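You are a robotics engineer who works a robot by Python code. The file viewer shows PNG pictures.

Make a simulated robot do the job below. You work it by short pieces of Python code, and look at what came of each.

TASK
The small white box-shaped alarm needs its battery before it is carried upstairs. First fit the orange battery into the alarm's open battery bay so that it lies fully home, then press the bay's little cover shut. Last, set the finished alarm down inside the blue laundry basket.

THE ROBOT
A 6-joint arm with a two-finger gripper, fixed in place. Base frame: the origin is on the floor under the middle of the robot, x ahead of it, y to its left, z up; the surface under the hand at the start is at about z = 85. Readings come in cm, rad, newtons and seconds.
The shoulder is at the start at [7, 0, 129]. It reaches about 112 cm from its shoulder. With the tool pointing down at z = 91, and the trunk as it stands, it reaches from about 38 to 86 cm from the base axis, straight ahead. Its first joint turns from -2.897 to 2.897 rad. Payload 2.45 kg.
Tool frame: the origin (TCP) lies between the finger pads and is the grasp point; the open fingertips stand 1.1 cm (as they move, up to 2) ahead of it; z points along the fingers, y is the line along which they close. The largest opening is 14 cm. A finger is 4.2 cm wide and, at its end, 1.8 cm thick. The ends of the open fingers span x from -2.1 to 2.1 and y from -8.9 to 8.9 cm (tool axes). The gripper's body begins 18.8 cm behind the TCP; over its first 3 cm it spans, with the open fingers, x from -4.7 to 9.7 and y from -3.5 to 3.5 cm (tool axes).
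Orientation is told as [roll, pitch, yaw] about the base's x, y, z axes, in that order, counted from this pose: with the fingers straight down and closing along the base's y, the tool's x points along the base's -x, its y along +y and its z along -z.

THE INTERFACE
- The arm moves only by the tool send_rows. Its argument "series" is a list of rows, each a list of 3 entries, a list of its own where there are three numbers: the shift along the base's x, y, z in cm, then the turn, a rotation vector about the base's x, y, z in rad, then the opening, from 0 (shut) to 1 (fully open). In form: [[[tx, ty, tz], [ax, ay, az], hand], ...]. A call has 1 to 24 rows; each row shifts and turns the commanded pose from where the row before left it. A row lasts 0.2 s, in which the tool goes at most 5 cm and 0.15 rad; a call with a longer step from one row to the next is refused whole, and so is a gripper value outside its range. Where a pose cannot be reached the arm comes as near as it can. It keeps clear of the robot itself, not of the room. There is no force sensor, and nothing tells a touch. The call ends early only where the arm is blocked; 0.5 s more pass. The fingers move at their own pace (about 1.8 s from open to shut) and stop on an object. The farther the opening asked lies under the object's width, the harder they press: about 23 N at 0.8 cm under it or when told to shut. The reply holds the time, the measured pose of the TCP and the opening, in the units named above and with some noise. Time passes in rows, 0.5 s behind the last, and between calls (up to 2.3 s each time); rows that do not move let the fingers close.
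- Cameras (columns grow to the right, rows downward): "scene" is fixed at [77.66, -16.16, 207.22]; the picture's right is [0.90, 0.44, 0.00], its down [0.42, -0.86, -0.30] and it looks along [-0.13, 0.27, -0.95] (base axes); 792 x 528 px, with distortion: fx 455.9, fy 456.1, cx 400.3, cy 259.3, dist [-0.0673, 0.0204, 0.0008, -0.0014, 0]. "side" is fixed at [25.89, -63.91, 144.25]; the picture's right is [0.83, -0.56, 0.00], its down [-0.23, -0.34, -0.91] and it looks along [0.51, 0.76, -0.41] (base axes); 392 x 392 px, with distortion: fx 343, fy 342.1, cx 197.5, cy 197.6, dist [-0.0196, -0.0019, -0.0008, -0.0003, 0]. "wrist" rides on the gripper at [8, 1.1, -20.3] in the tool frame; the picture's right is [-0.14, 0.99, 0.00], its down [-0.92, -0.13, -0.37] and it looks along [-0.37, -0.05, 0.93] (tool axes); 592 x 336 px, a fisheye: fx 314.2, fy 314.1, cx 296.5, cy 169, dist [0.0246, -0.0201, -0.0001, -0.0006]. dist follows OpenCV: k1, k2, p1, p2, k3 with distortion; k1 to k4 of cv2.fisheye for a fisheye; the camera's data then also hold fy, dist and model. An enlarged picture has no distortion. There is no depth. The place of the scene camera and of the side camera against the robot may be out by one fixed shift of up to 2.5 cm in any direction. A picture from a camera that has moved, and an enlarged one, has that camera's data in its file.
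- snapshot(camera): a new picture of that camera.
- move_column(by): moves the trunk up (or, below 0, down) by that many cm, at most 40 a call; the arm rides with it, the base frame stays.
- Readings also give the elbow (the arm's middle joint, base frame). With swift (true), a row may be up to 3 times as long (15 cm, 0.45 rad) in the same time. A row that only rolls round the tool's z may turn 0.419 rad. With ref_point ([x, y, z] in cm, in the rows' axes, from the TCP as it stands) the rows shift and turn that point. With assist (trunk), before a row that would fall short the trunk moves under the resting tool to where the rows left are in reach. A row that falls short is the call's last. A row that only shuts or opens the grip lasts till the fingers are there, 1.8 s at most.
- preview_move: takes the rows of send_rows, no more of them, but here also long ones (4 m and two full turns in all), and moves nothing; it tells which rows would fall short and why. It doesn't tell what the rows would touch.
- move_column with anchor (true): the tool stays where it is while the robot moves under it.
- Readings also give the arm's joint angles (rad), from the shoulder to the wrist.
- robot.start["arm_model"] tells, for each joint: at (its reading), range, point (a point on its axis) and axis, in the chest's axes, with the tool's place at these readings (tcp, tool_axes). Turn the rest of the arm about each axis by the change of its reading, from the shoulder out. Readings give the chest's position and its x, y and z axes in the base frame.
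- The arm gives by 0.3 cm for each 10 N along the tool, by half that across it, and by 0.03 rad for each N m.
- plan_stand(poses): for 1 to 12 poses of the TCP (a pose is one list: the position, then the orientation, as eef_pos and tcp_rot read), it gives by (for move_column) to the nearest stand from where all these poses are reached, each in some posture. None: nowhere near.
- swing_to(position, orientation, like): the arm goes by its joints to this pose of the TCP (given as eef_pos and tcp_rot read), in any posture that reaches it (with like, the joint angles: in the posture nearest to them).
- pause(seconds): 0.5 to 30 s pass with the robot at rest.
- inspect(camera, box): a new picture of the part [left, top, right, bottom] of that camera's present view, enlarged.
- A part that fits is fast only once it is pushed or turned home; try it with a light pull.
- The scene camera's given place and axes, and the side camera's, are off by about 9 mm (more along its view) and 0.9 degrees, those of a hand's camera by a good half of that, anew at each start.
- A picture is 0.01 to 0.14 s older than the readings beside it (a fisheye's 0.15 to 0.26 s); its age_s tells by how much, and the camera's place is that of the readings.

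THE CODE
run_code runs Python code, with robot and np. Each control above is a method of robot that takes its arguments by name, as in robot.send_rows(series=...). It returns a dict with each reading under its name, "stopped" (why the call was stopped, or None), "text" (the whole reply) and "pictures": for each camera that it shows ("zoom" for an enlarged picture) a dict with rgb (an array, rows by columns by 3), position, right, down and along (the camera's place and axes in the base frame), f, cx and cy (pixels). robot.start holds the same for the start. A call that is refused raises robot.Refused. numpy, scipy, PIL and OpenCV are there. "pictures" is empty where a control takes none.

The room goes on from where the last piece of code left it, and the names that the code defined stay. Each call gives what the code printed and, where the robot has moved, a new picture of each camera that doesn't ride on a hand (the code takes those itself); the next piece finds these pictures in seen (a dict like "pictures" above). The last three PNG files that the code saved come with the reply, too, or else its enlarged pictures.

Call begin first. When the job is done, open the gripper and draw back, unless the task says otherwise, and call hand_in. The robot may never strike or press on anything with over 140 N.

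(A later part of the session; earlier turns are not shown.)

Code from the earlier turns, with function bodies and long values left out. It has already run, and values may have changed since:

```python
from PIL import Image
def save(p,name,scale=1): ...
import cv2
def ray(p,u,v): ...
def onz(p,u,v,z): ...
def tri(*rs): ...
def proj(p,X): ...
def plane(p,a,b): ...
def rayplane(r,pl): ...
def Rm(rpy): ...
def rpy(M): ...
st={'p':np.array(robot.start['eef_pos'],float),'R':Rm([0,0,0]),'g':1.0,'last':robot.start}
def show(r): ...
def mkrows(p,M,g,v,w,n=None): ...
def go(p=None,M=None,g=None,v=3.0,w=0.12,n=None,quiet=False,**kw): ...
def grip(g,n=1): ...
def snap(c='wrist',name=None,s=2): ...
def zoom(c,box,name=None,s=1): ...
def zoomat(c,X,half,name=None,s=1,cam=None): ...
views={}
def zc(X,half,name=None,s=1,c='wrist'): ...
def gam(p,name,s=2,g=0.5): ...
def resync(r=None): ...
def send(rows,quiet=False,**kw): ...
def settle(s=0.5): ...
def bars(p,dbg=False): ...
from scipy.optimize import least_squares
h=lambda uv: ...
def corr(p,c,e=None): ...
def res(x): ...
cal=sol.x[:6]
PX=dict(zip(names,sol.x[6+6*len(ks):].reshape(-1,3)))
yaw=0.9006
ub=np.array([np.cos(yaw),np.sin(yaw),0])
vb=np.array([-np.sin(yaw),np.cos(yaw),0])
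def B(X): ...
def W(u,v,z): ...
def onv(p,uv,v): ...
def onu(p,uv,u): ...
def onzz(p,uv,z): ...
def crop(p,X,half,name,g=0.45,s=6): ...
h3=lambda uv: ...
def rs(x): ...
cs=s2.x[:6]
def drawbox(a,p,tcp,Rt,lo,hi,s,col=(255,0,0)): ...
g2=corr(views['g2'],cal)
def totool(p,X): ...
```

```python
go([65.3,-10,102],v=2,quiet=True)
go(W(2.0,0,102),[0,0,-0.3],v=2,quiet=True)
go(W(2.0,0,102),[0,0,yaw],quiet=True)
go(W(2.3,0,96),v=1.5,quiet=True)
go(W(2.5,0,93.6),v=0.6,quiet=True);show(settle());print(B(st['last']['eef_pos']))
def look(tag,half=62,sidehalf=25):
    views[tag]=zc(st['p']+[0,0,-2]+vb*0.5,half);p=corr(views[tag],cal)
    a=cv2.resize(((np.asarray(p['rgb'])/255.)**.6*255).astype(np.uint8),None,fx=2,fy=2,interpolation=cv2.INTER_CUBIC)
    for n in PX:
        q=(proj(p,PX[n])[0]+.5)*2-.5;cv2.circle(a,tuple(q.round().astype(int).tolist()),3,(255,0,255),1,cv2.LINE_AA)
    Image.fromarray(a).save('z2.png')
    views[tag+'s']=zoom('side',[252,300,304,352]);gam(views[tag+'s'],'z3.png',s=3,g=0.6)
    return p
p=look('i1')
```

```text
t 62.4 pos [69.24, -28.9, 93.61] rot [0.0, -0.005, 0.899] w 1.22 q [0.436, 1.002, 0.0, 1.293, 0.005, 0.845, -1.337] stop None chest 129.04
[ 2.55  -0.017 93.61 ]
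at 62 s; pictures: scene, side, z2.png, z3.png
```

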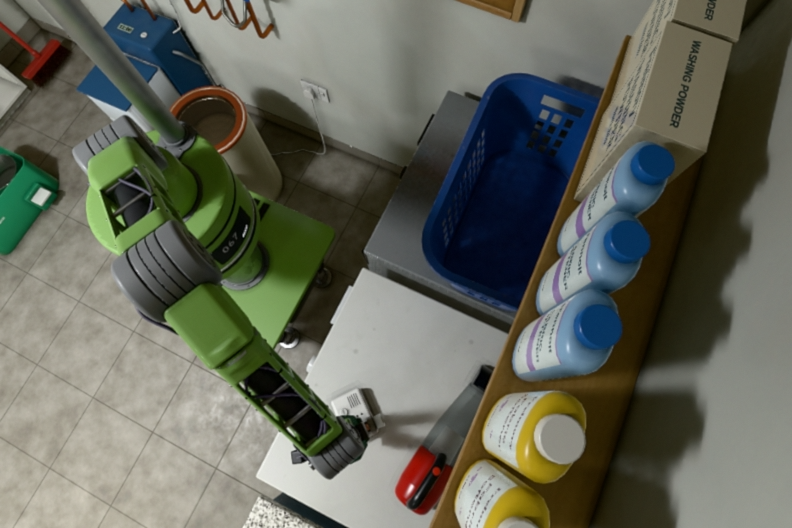

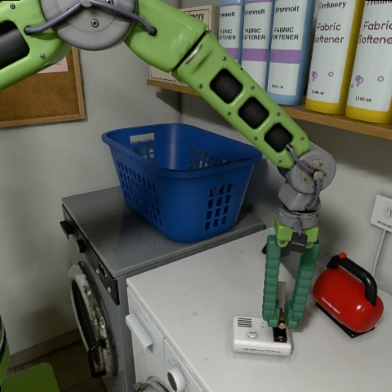

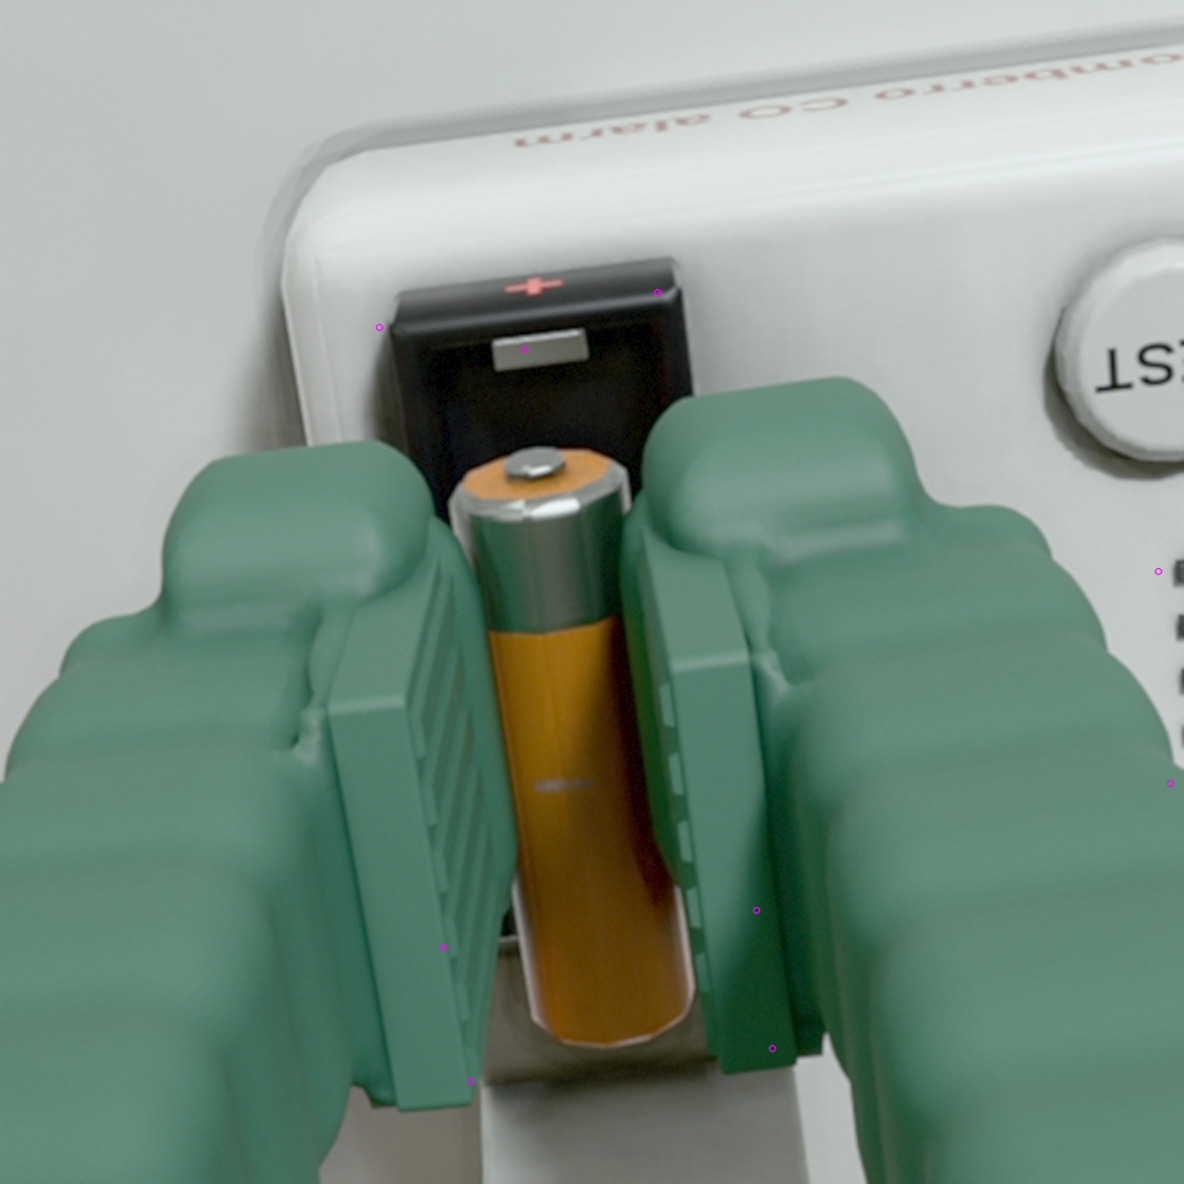

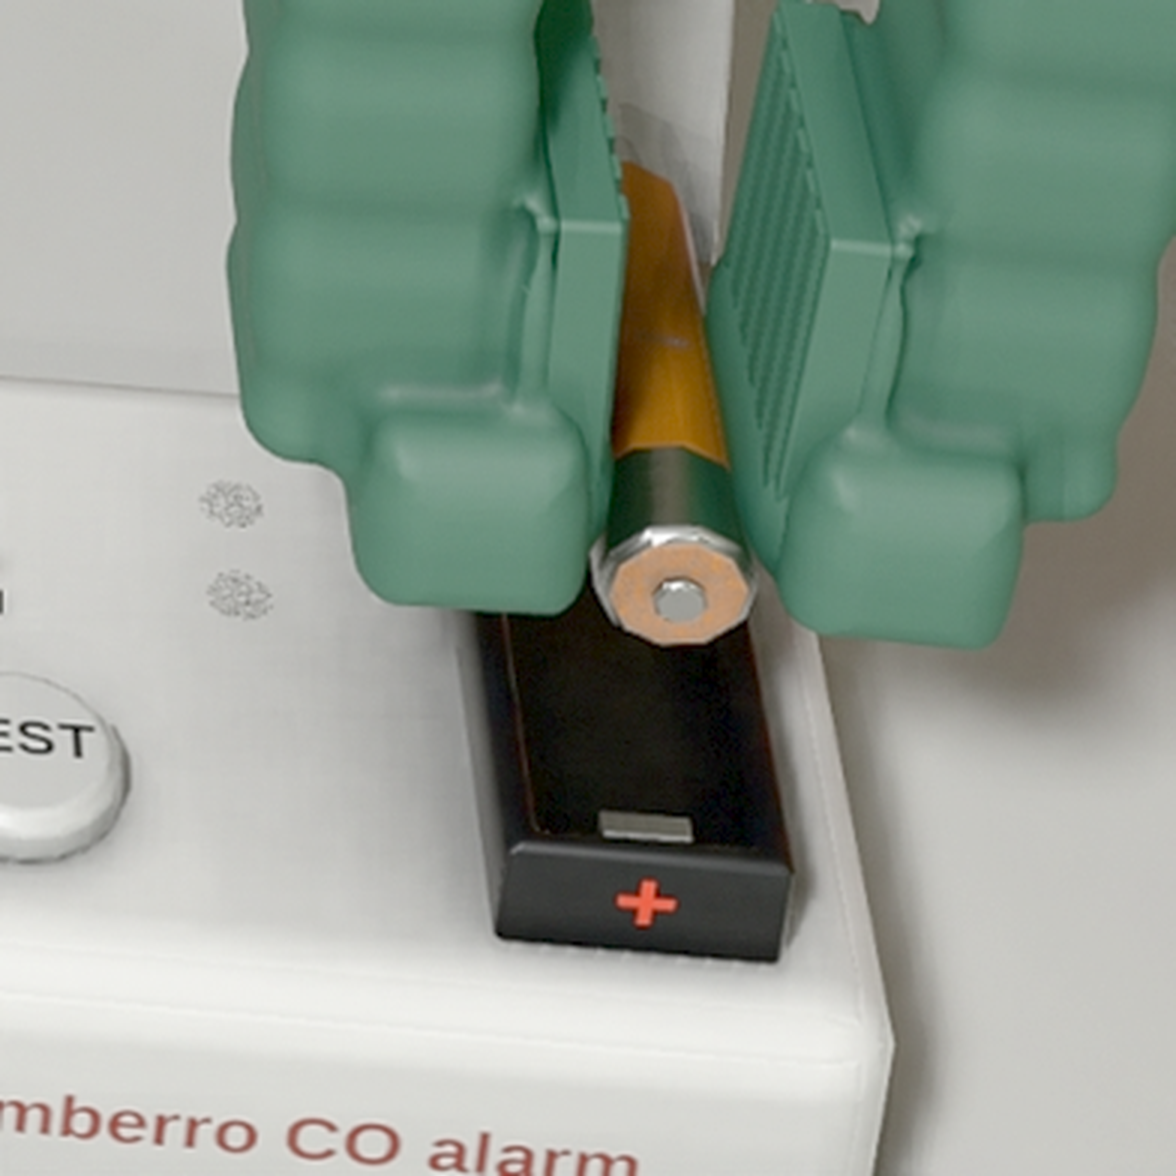

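```python
def align(p,ob,hh):
    # shift the camera (perpendicular to its view) so the known alarm points fit
    def f(d):
        q=dict(p);q['position']=p['position']+d[0]*p['right']+d[1]*p['down']
        return (proj(q,[PX[n] for n in ob])-np.array([hh(v) for v in ob.values()])).ravel()
    s=least_squares(f,[0,0]);q=dict(p);q['position']=p['position']+s.x[0]*p['right']+s.x[1]*p['down'];print('shift',s.x,'res',s.fun);return q
pw=align(p,dict(PC=(541,349),PT=(677,291),PO=(395,328)),h)
ps=align(corr(views['i1s'],cs),dict(PC=(646,826),PT=(513,848),PO=(788,868)),h3)
X,e=tri(ray(pw,*h((535,462))),ray(ps,*h3((681,603))));print('nub',B(X),e)
X,e=tri(ray(pw,*h((564,785))),ray(ps,*h3((661,341))));print('text',B(X),e)
zz=B(X)[2]
print('minus top',onzz(pw,(608,1045),zz),'ml',onzz(pw,(531,1014),zz-.7),'mr',onzz(pw,(694,1000),zz-.7))
print('flange edge',onzz(pw,(508,938),90.0),onzz(pw,(508,948),90.17))
```

```text
shift [-0.157 -0.002] res [ 0.289  0.062 -1.324  0.398  1.041 -0.461]
shift [0.016 0.022] res [-0.299  0.062  0.021 -0.506  0.276  0.443]
nub [ 0.656 -0.077 91.747] [0.001972793435695729, 0.001972793435699369]
text [ 3.261 -0.167 92.414] [0.012778233682978394, 0.01277823368299229]
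minus top [ 5.727 -0.122 92.414] ml [ 5.71  -0.795 91.714] mr [ 5.76   0.65  91.714]
flange edge [ 5.785 -1.038 90.   ] [ 5.805 -1.039 90.17 ]
at 62 s; pictures: none, as the robot has not moved
```

```python
go(st['p']-0.07*ub+0.11*vb+[0,0,-0.75],v=0.25,quiet=True);show(settle());print(B(st['last']['eef_pos']))
p=look('i2')
```

```text
t 64.1 pos [69.23, -28.7, 92.78] rot [0.0, -0.005, 0.899] w 1.22 q [0.435, 1.012, 0.0, 1.297, 0.005, 0.831, -1.337] stop None chest 129.04
[ 2.7    0.115 92.78 ]
at 64 s; pictures: scene, side, z2.png, z3.png
```

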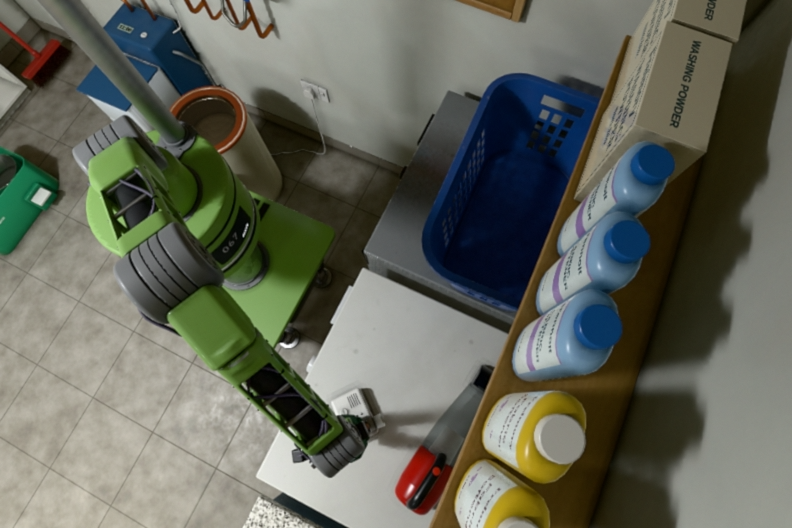

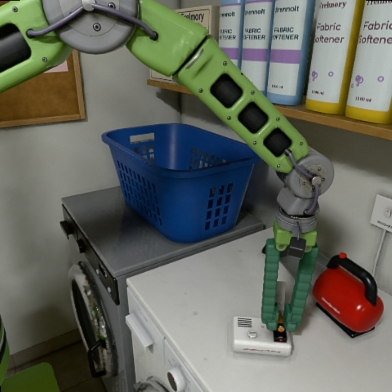

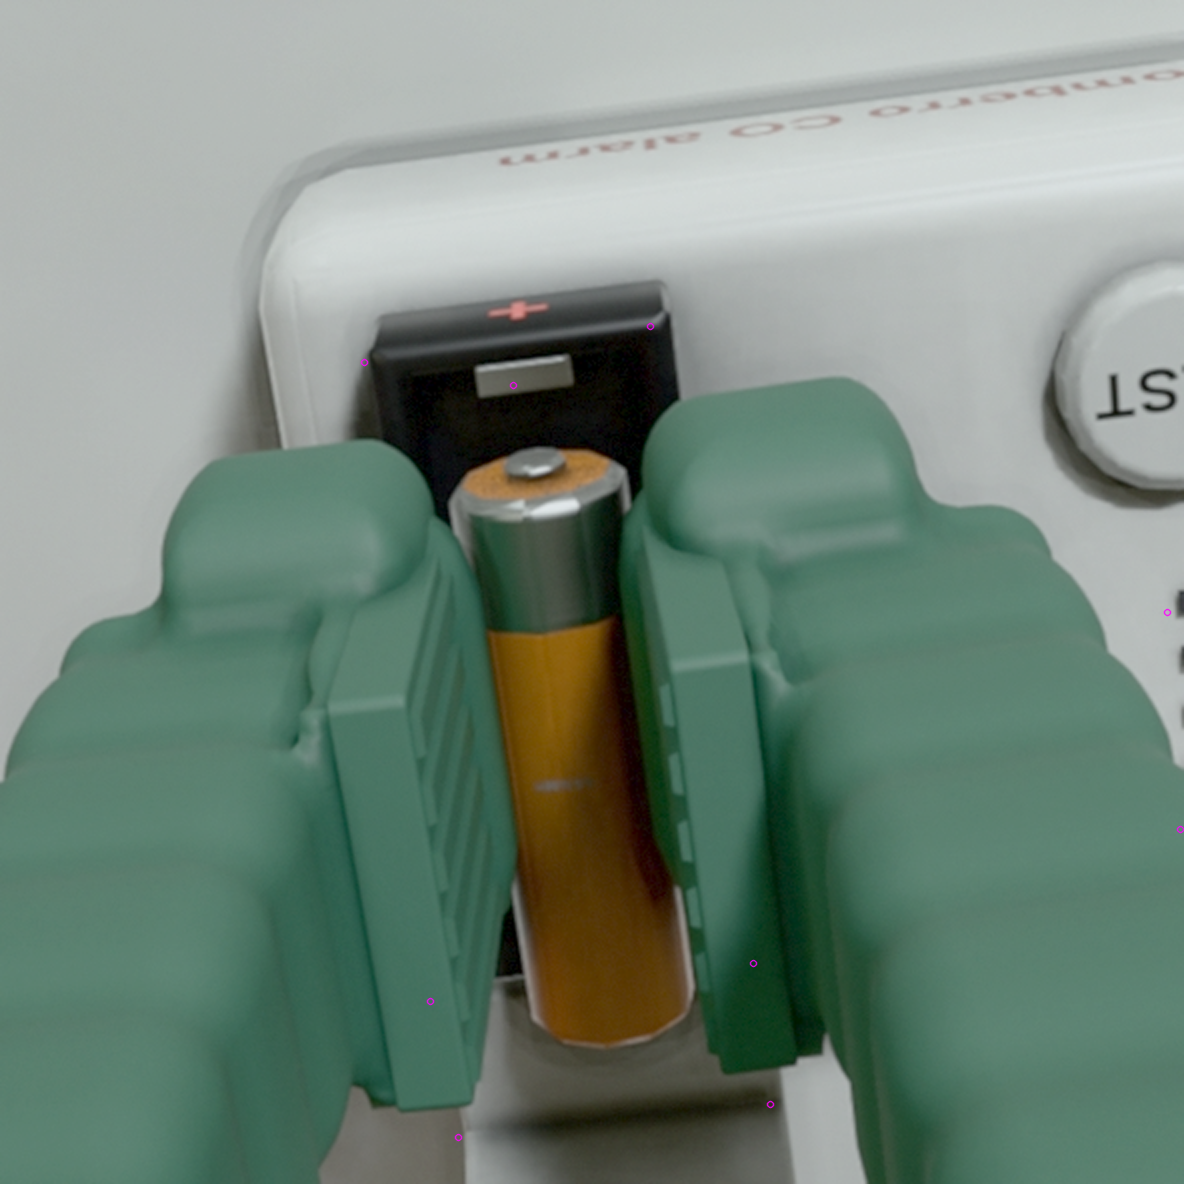

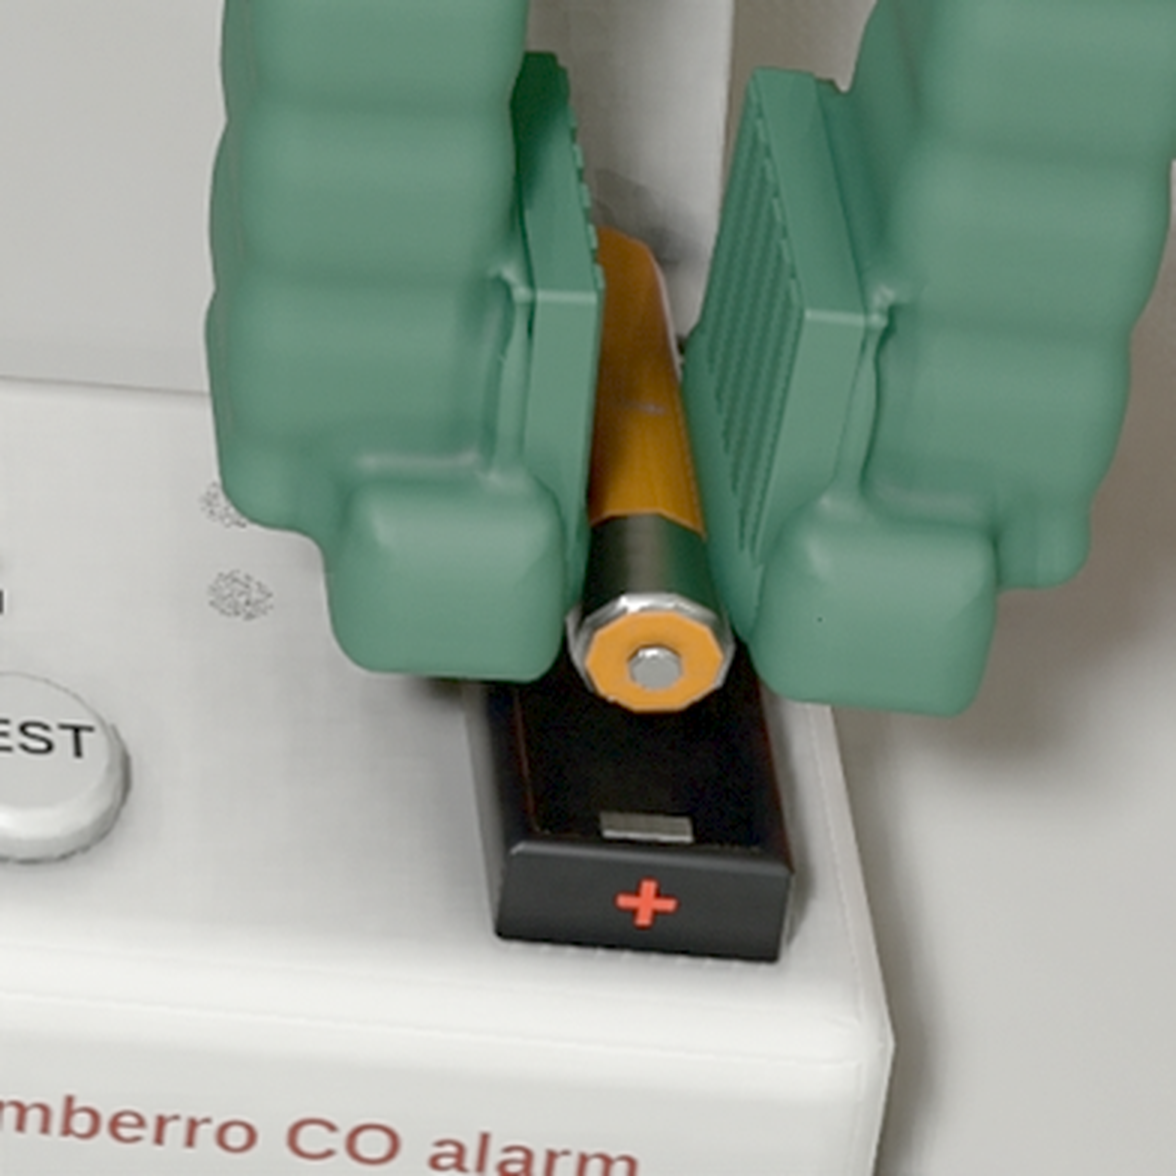

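```python
def tm(src,uv,dst,hw,hh_,win=70):
    A=cv2.cvtColor(np.asarray(src['rgb']).astype(np.uint8),cv2.COLOR_RGB2GRAY).astype(np.float32)
    Bm=cv2.cvtColor(np.asarray(dst['rgb']).astype(np.uint8),cv2.COLOR_RGB2GRAY).astype(np.float32)
    u,v=int(round(uv[0])),int(round(uv[1]));T=A[v-hh_:v+hh_+1,u-hw:u+hw+1]
    x0,y0=max(0,u-hw-win),max(0,v-hh_-win)
    m=cv2.matchTemplate(Bm[y0:v+hh_+win,x0:u+hw+win],T,cv2.TM_CCOEFF_NORMED);j,i=np.unravel_index(m.argmax(),m.shape)
    dx=0.5*(m[j,i-1]-m[j,i+1])/(m[j,i-1]-2*m[j,i]+m[j,i+1]);dy=0.5*(m[j-1,i]-m[j+1,i])/(m[j-1,i]-2*m[j,i]+m[j+1,i])
    return np.array([x0+i+dx+hw+uv[0]-u,y0+j+dy+hh_+uv[1]-v]),float(m.max())
def meas(tag):
    pc,s1=tm(views['i1'],h((541,349)),views[tag],32,13);nb,s2_=tm(views['i1'],h((535,462)),views[tag],20,10,25)
    ns,s3=tm(views['i1s'],h3((681,603)),views[tag+'s'],18,15)
    pcs,s4=tm(views['i1s'],h3((646,904)),views[tag+'s'],18,12)
    pw=align(corr(views[tag],cal),dict(PC=pc),lambda v:v)
    X,e=tri(ray(pw,*nb),ray(ps,*ns));print('nub',B(X),e[0],'scores',s1,s2_,s3,'alarm shift px',pcs-h3((646,904)),'nubpx',nb)
    return B(X)
meas('i1');meas('i2')
```

```text
shift [-0.152 -0.001] res [-0. -0.]
nub [ 0.657 -0.075 91.745] 0.0046192923161319744 scores 1.0 1.0 1.0 alarm shift px [-0.001  0.008] nubpx [267.25  230.725]
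shift [-0.099  0.084] res [ 0. -0.]
nub [ 0.663  0.056 90.926] 0.010806077070891134 scores 0.9911497831344604 0.9793975353240967 0.9804176092147827 alarm shift px [-0.004  0.01 ] nubpx [267.394 230.835]
at 64 s; pictures: none, as the robot has not moved
```

```python
go(st['p']-0.10*ub-0.04*vb,quiet=True)
go(st['p']+[0,0,-0.55],v=0.15,quiet=True);show(settle());print(B(st['last']['eef_pos']))
p=look('i3');meas('i3')
```

```text
t 66.3 pos [69.26, -28.99, 92.18] rot [0.0, -0.005, 0.899] w 1.22 q [0.436, 1.023, 0.0, 1.293, 0.005, 0.826, -1.339] stop None chest 129.04
[ 2.492 -0.089 92.18 ]
shift [-0.163 -0.069] res [-0.  0.]
nub [ 0.568 -0.02  90.423] 0.016620226602482135 scores 0.9600332379341125 0.9554337859153748 0.9697235226631165 alarm shift px [0.003 0.007] nubpx [271.694 240.701]
at 66 s; pictures: scene, side, z2.png, z3.png
```

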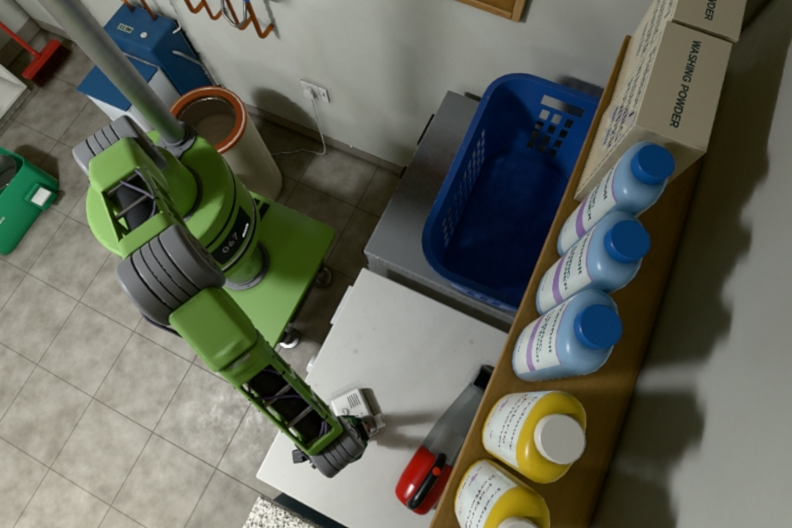

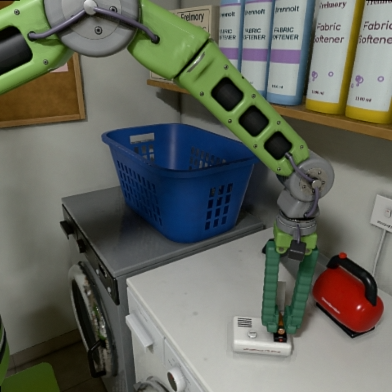

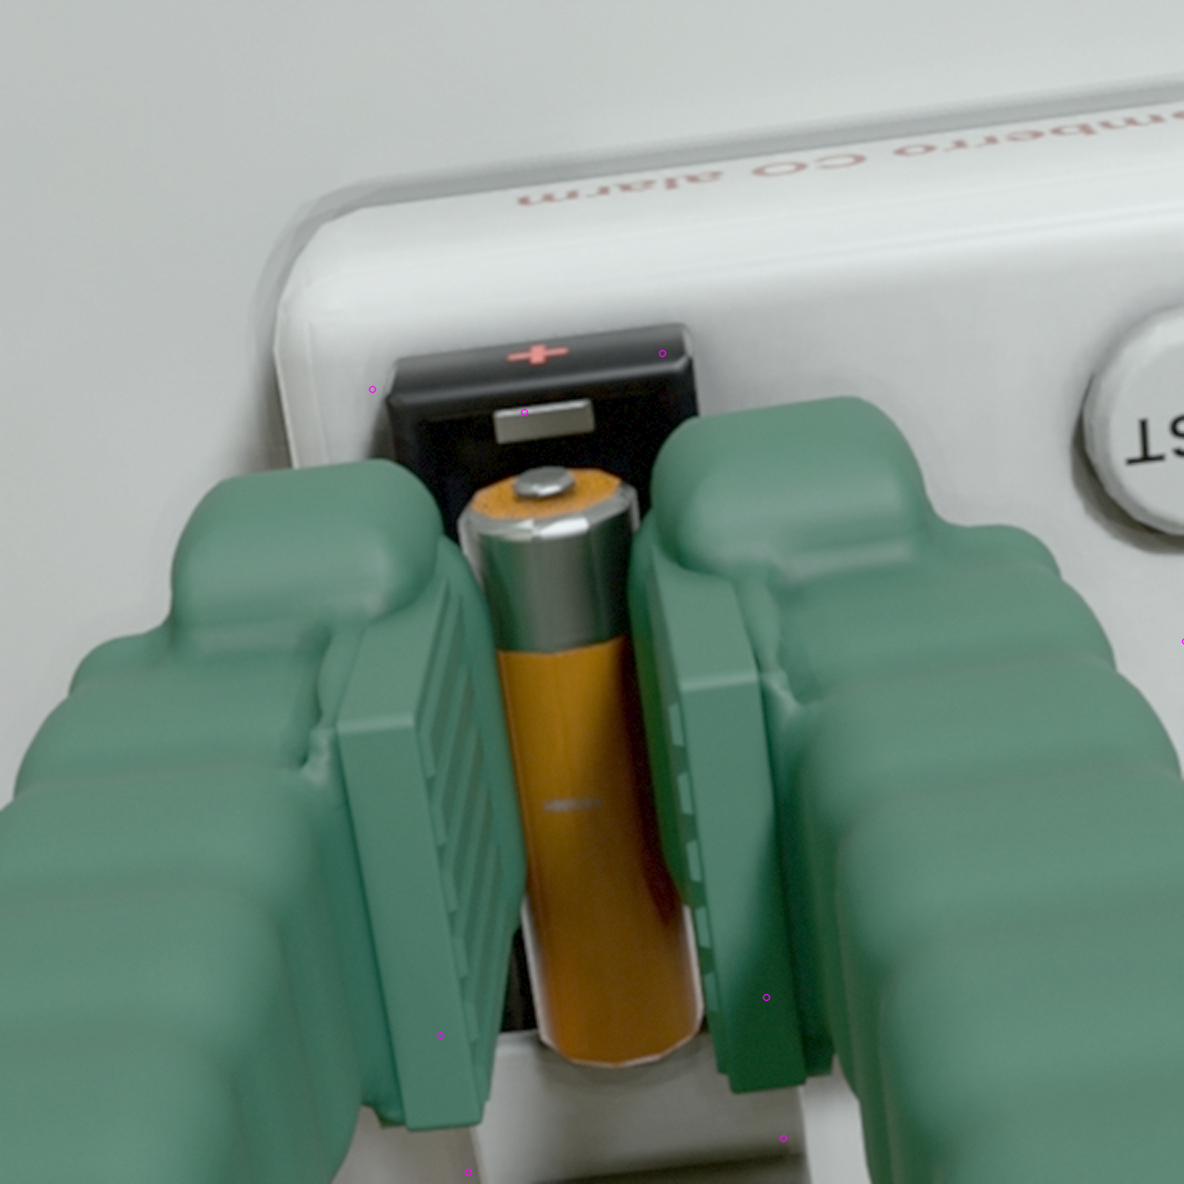

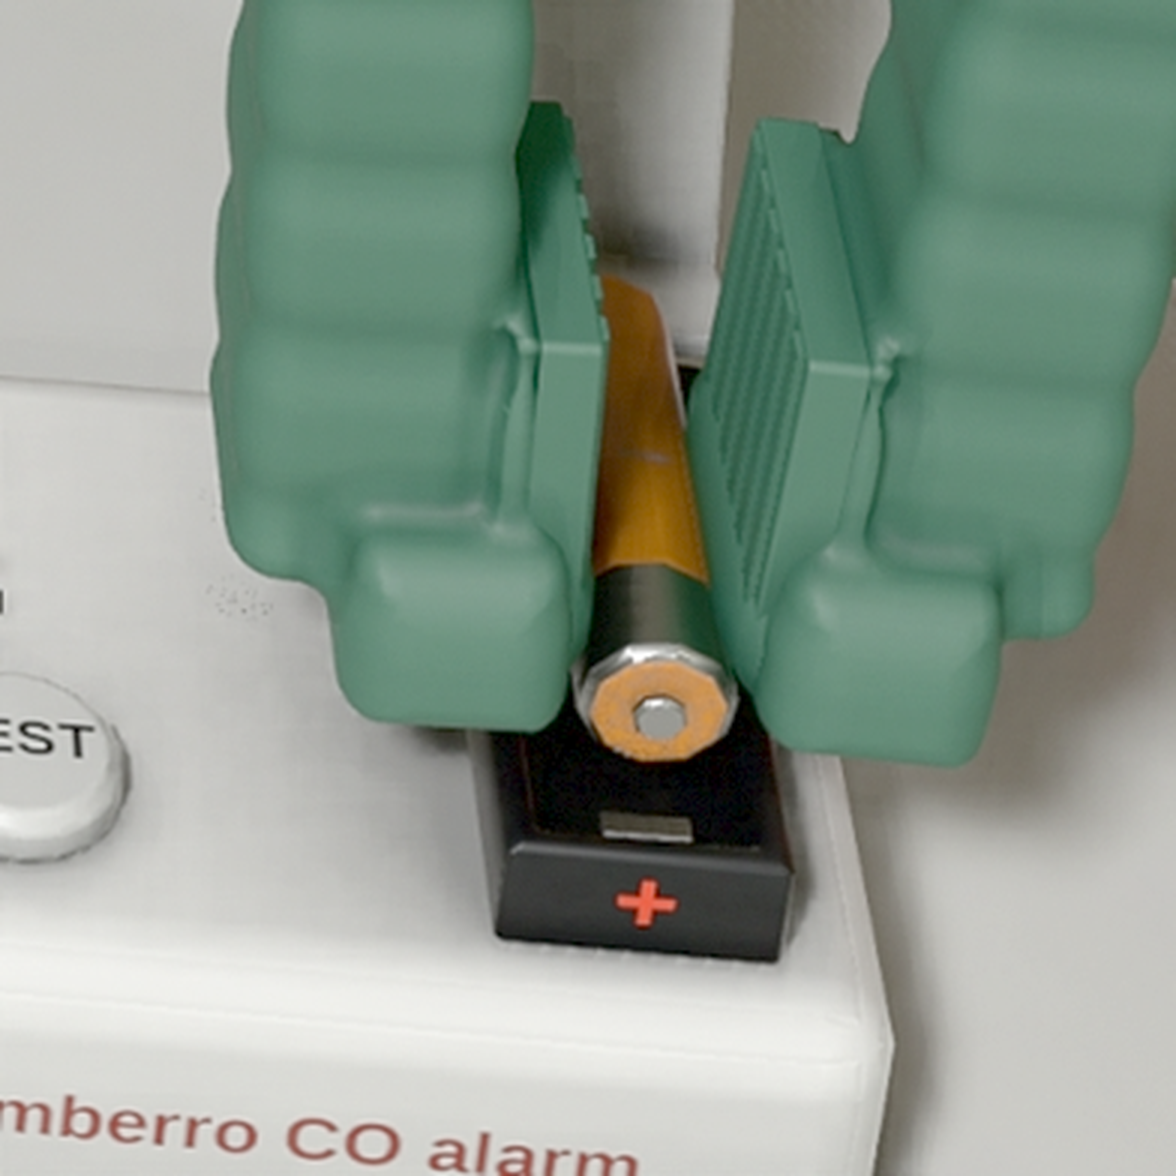

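```python
go(st['p']+0.05*ub+[0,0,-0.6],v=0.15,quiet=True);show(settle());print(B(st['last']['eef_pos']))
p=look('i4');meas('i4')
```

```text
t 68.1 pos [69.14, -28.9, 91.65] rot [0.0, -0.005, 0.899] w 1.22 q [0.436, 1.031, 0.0, 1.29, 0.005, 0.819, -1.339] stop None chest 129.04
[ 2.488  0.061 91.65 ]
shift [-0.115 -0.031] res [0. 0.]
nub [ 0.58  -0.049 89.8  ] 0.0005108503942115191 scores 0.9154817461967468 0.8626680970191956 0.8095545768737793 alarm shift px [-0.001  0.004] nubpx [262.127 235.82 ]
at 68 s; pictures: scene, side, z2.png, z3.png
```

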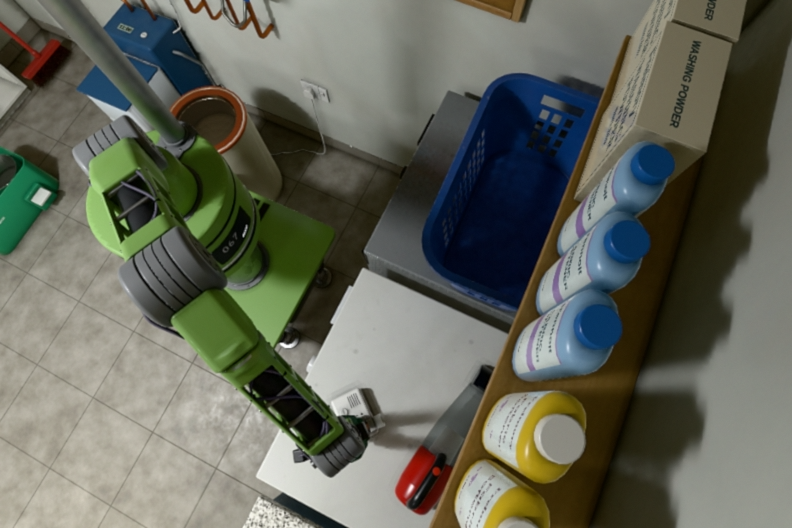

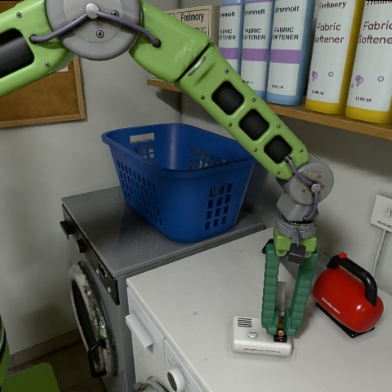

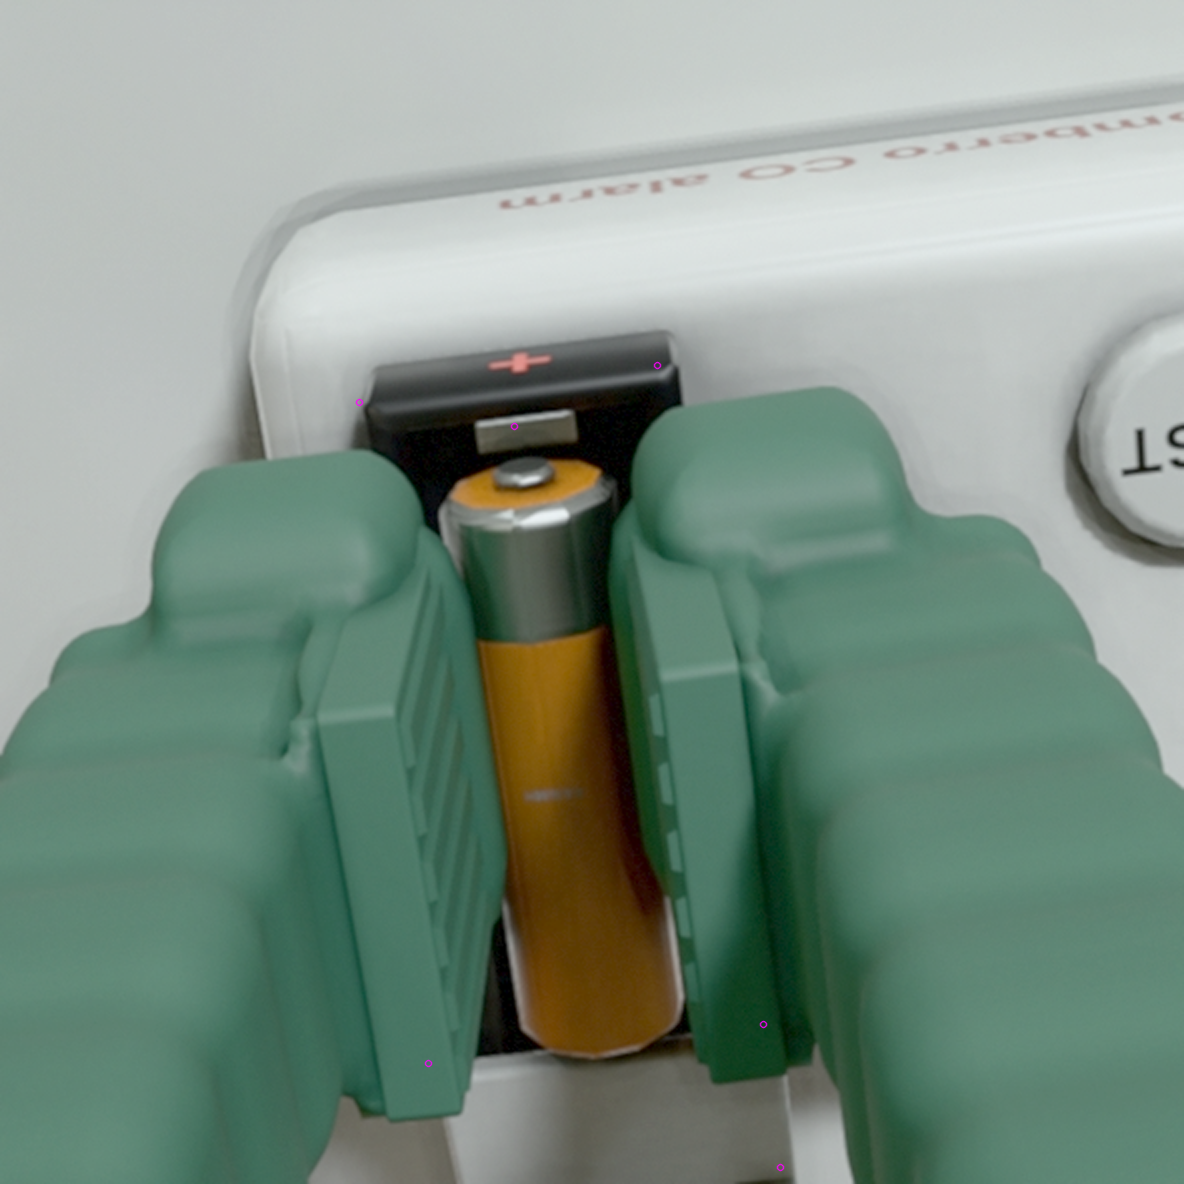

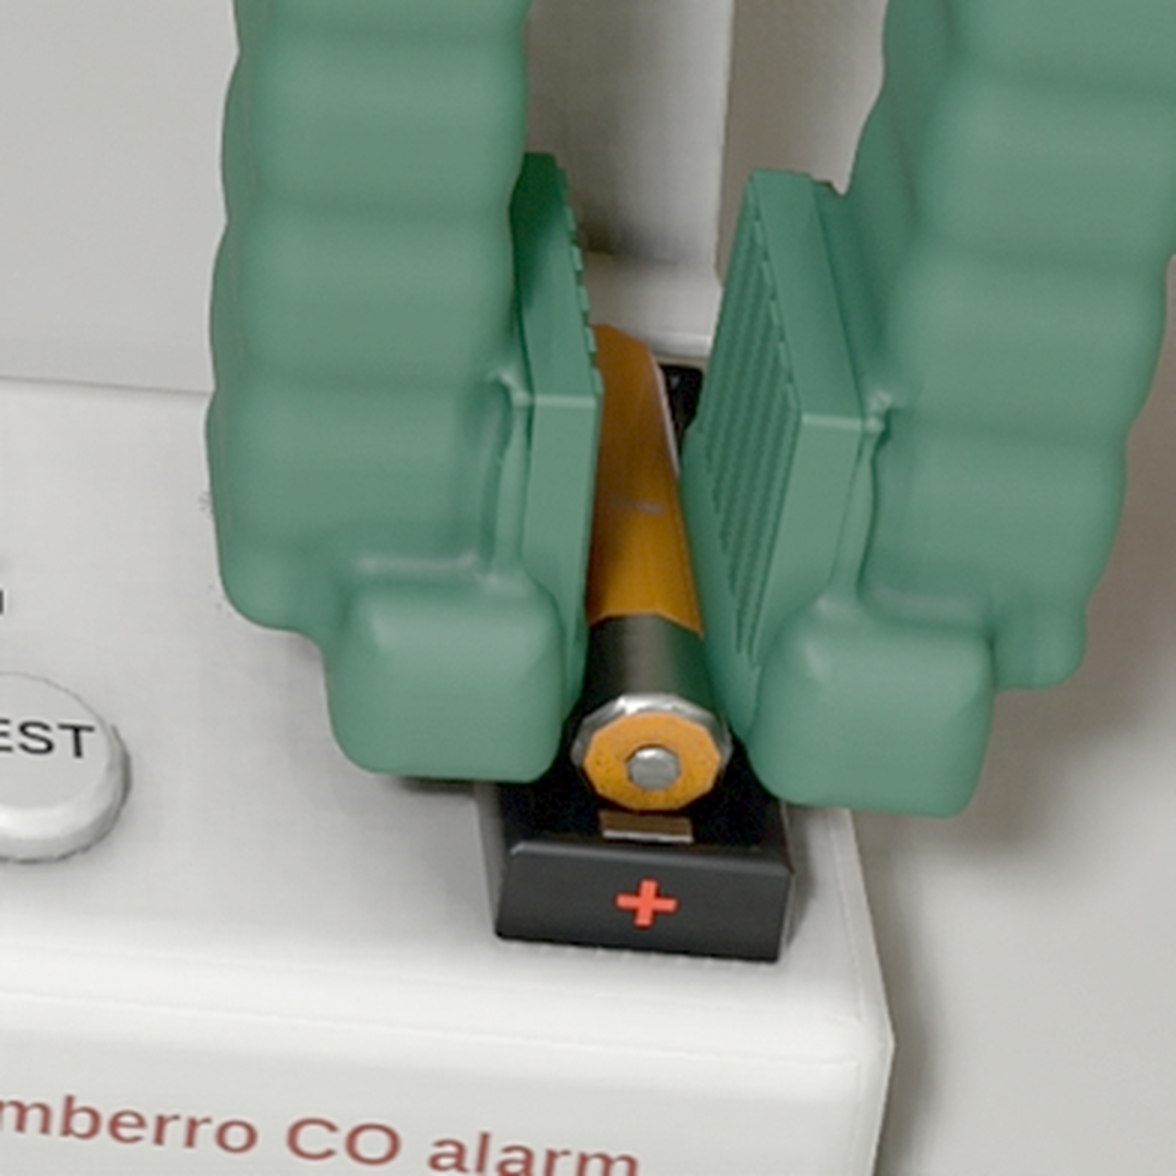

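```python
go(st['p']+0.05*ub+0.03*vb+[0,0,-0.2],v=0.1,quiet=True);show(settle());print(B(st['last']['eef_pos']))
p=look('i5');meas('i5')
```

```text
t 69.3 pos [69.26, -28.83, 91.58] rot [0.0, -0.005, 0.899] w 1.22 q [0.436, 1.031, 0.0, 1.293, 0.005, 0.815, -1.339] stop None chest 129.04
[ 2.617  0.011 91.58 ]
shift [-0.085 -0.091] res [-0. -0.]
nub [ 0.851  0.703 89.507] 0.6973443917060501 scores 0.938757598400116 0.8486548662185669 0.7998473644256592 alarm shift px [0.015 0.012] nubpx [266.644 240.687]
at 69 s; pictures: scene, side, z2.png, z3.png
```

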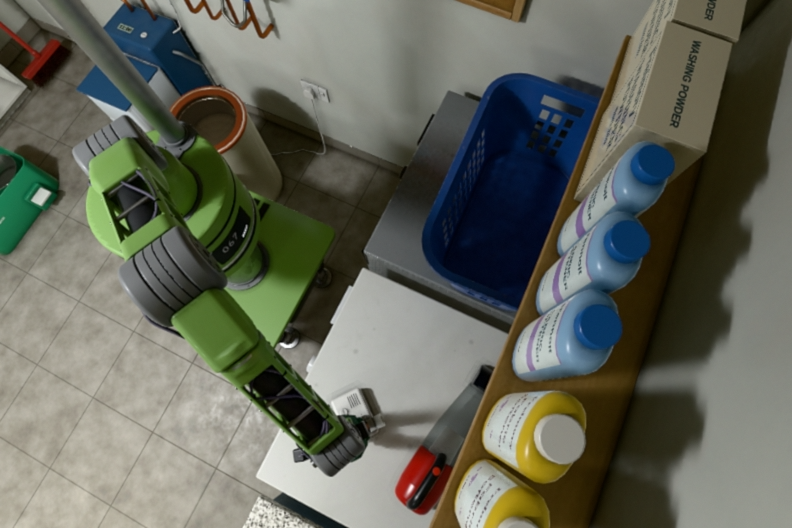

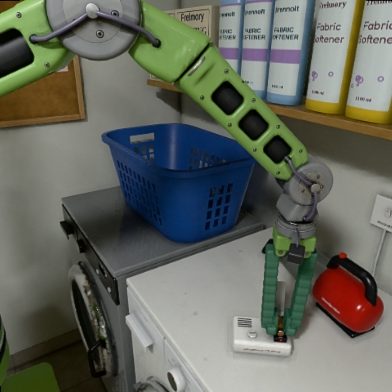

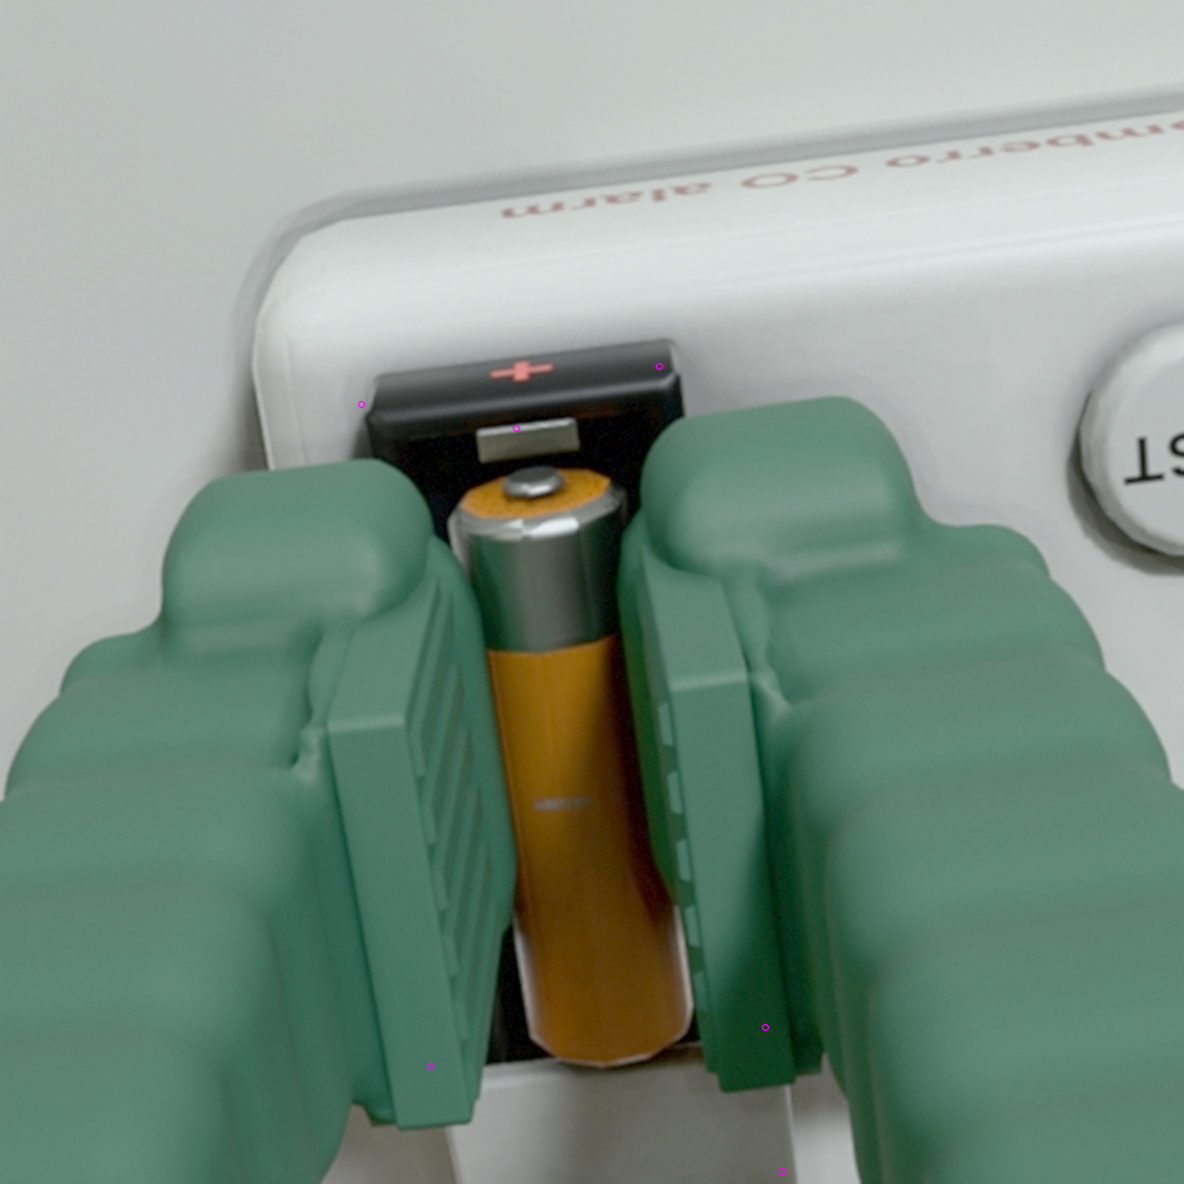

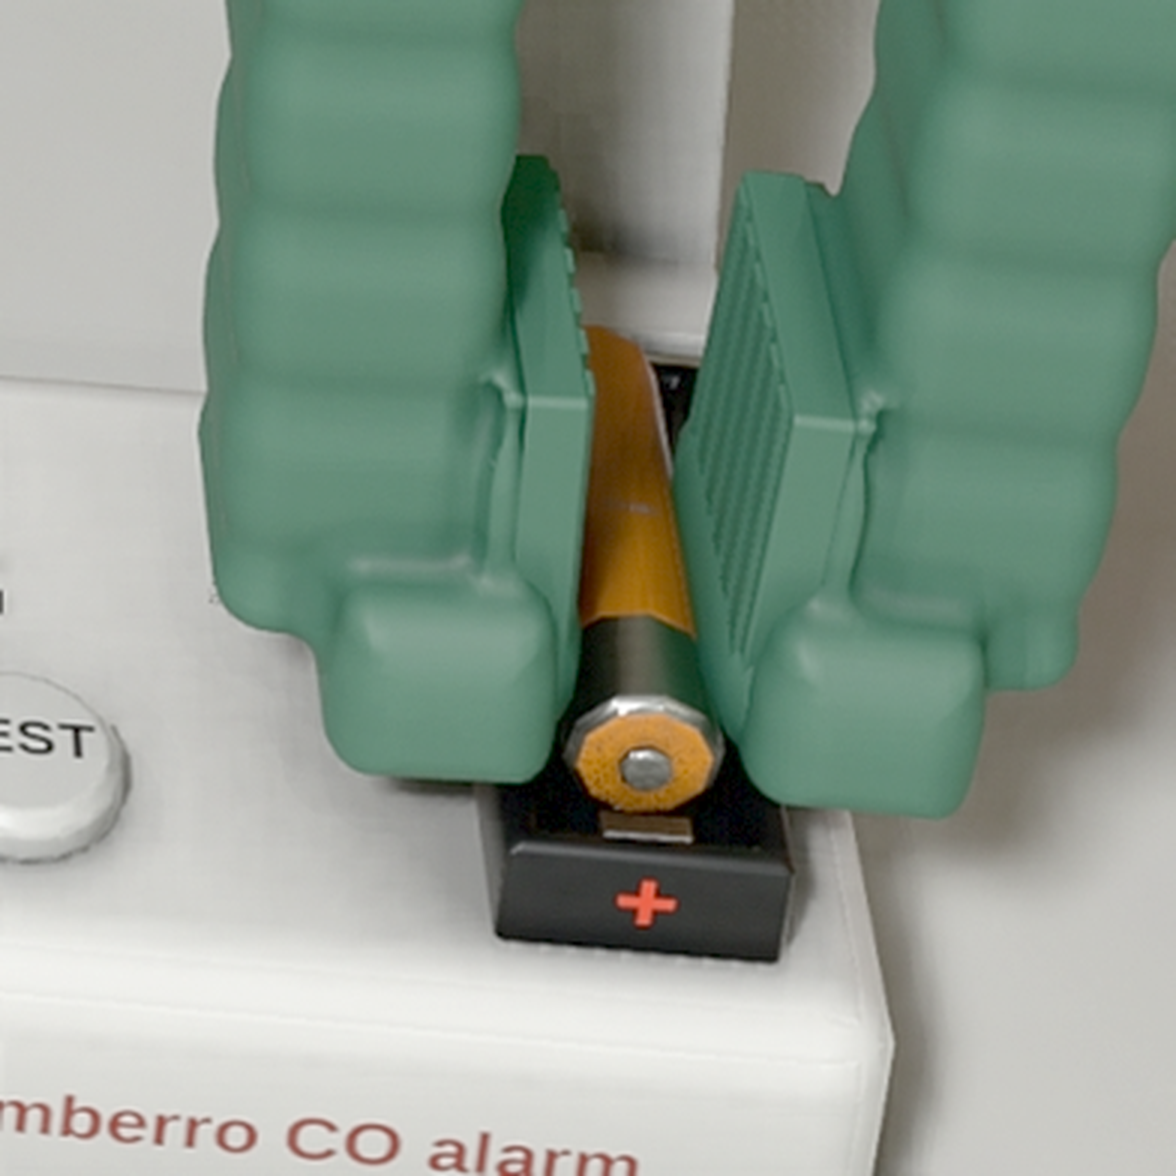

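```python
go(st['p']+[0,0,0.08],quiet=True)
send([[[0,0,0],[0,0,0],g] for g in (0.07,0.07,0.10,0.10,0.13,0.13,0.16,0.16,0.16)]);show(settle())
p=look('i6')
```

```text
t 72.0 pos [69.22, -28.82, 91.59] rot [-0.007, -0.002, 0.898] w 2.19 q [0.435, 1.028, 0.0, 1.304, 0.002, 0.803, -1.335] stop None chest 129.04
   cmd [ 69.074 -28.921  91.58 ] [0.0, 0.0, 0.901]
t 72.5 pos [69.22, -28.82, 91.59] rot [-0.007, -0.002, 0.898] w 2.19 q [0.435, 1.028, 0.0, 1.304, 0.002, 0.803, -1.335] stop None chest 129.04
at 73 s; pictures: scene, side, z2.png, z3.png
```

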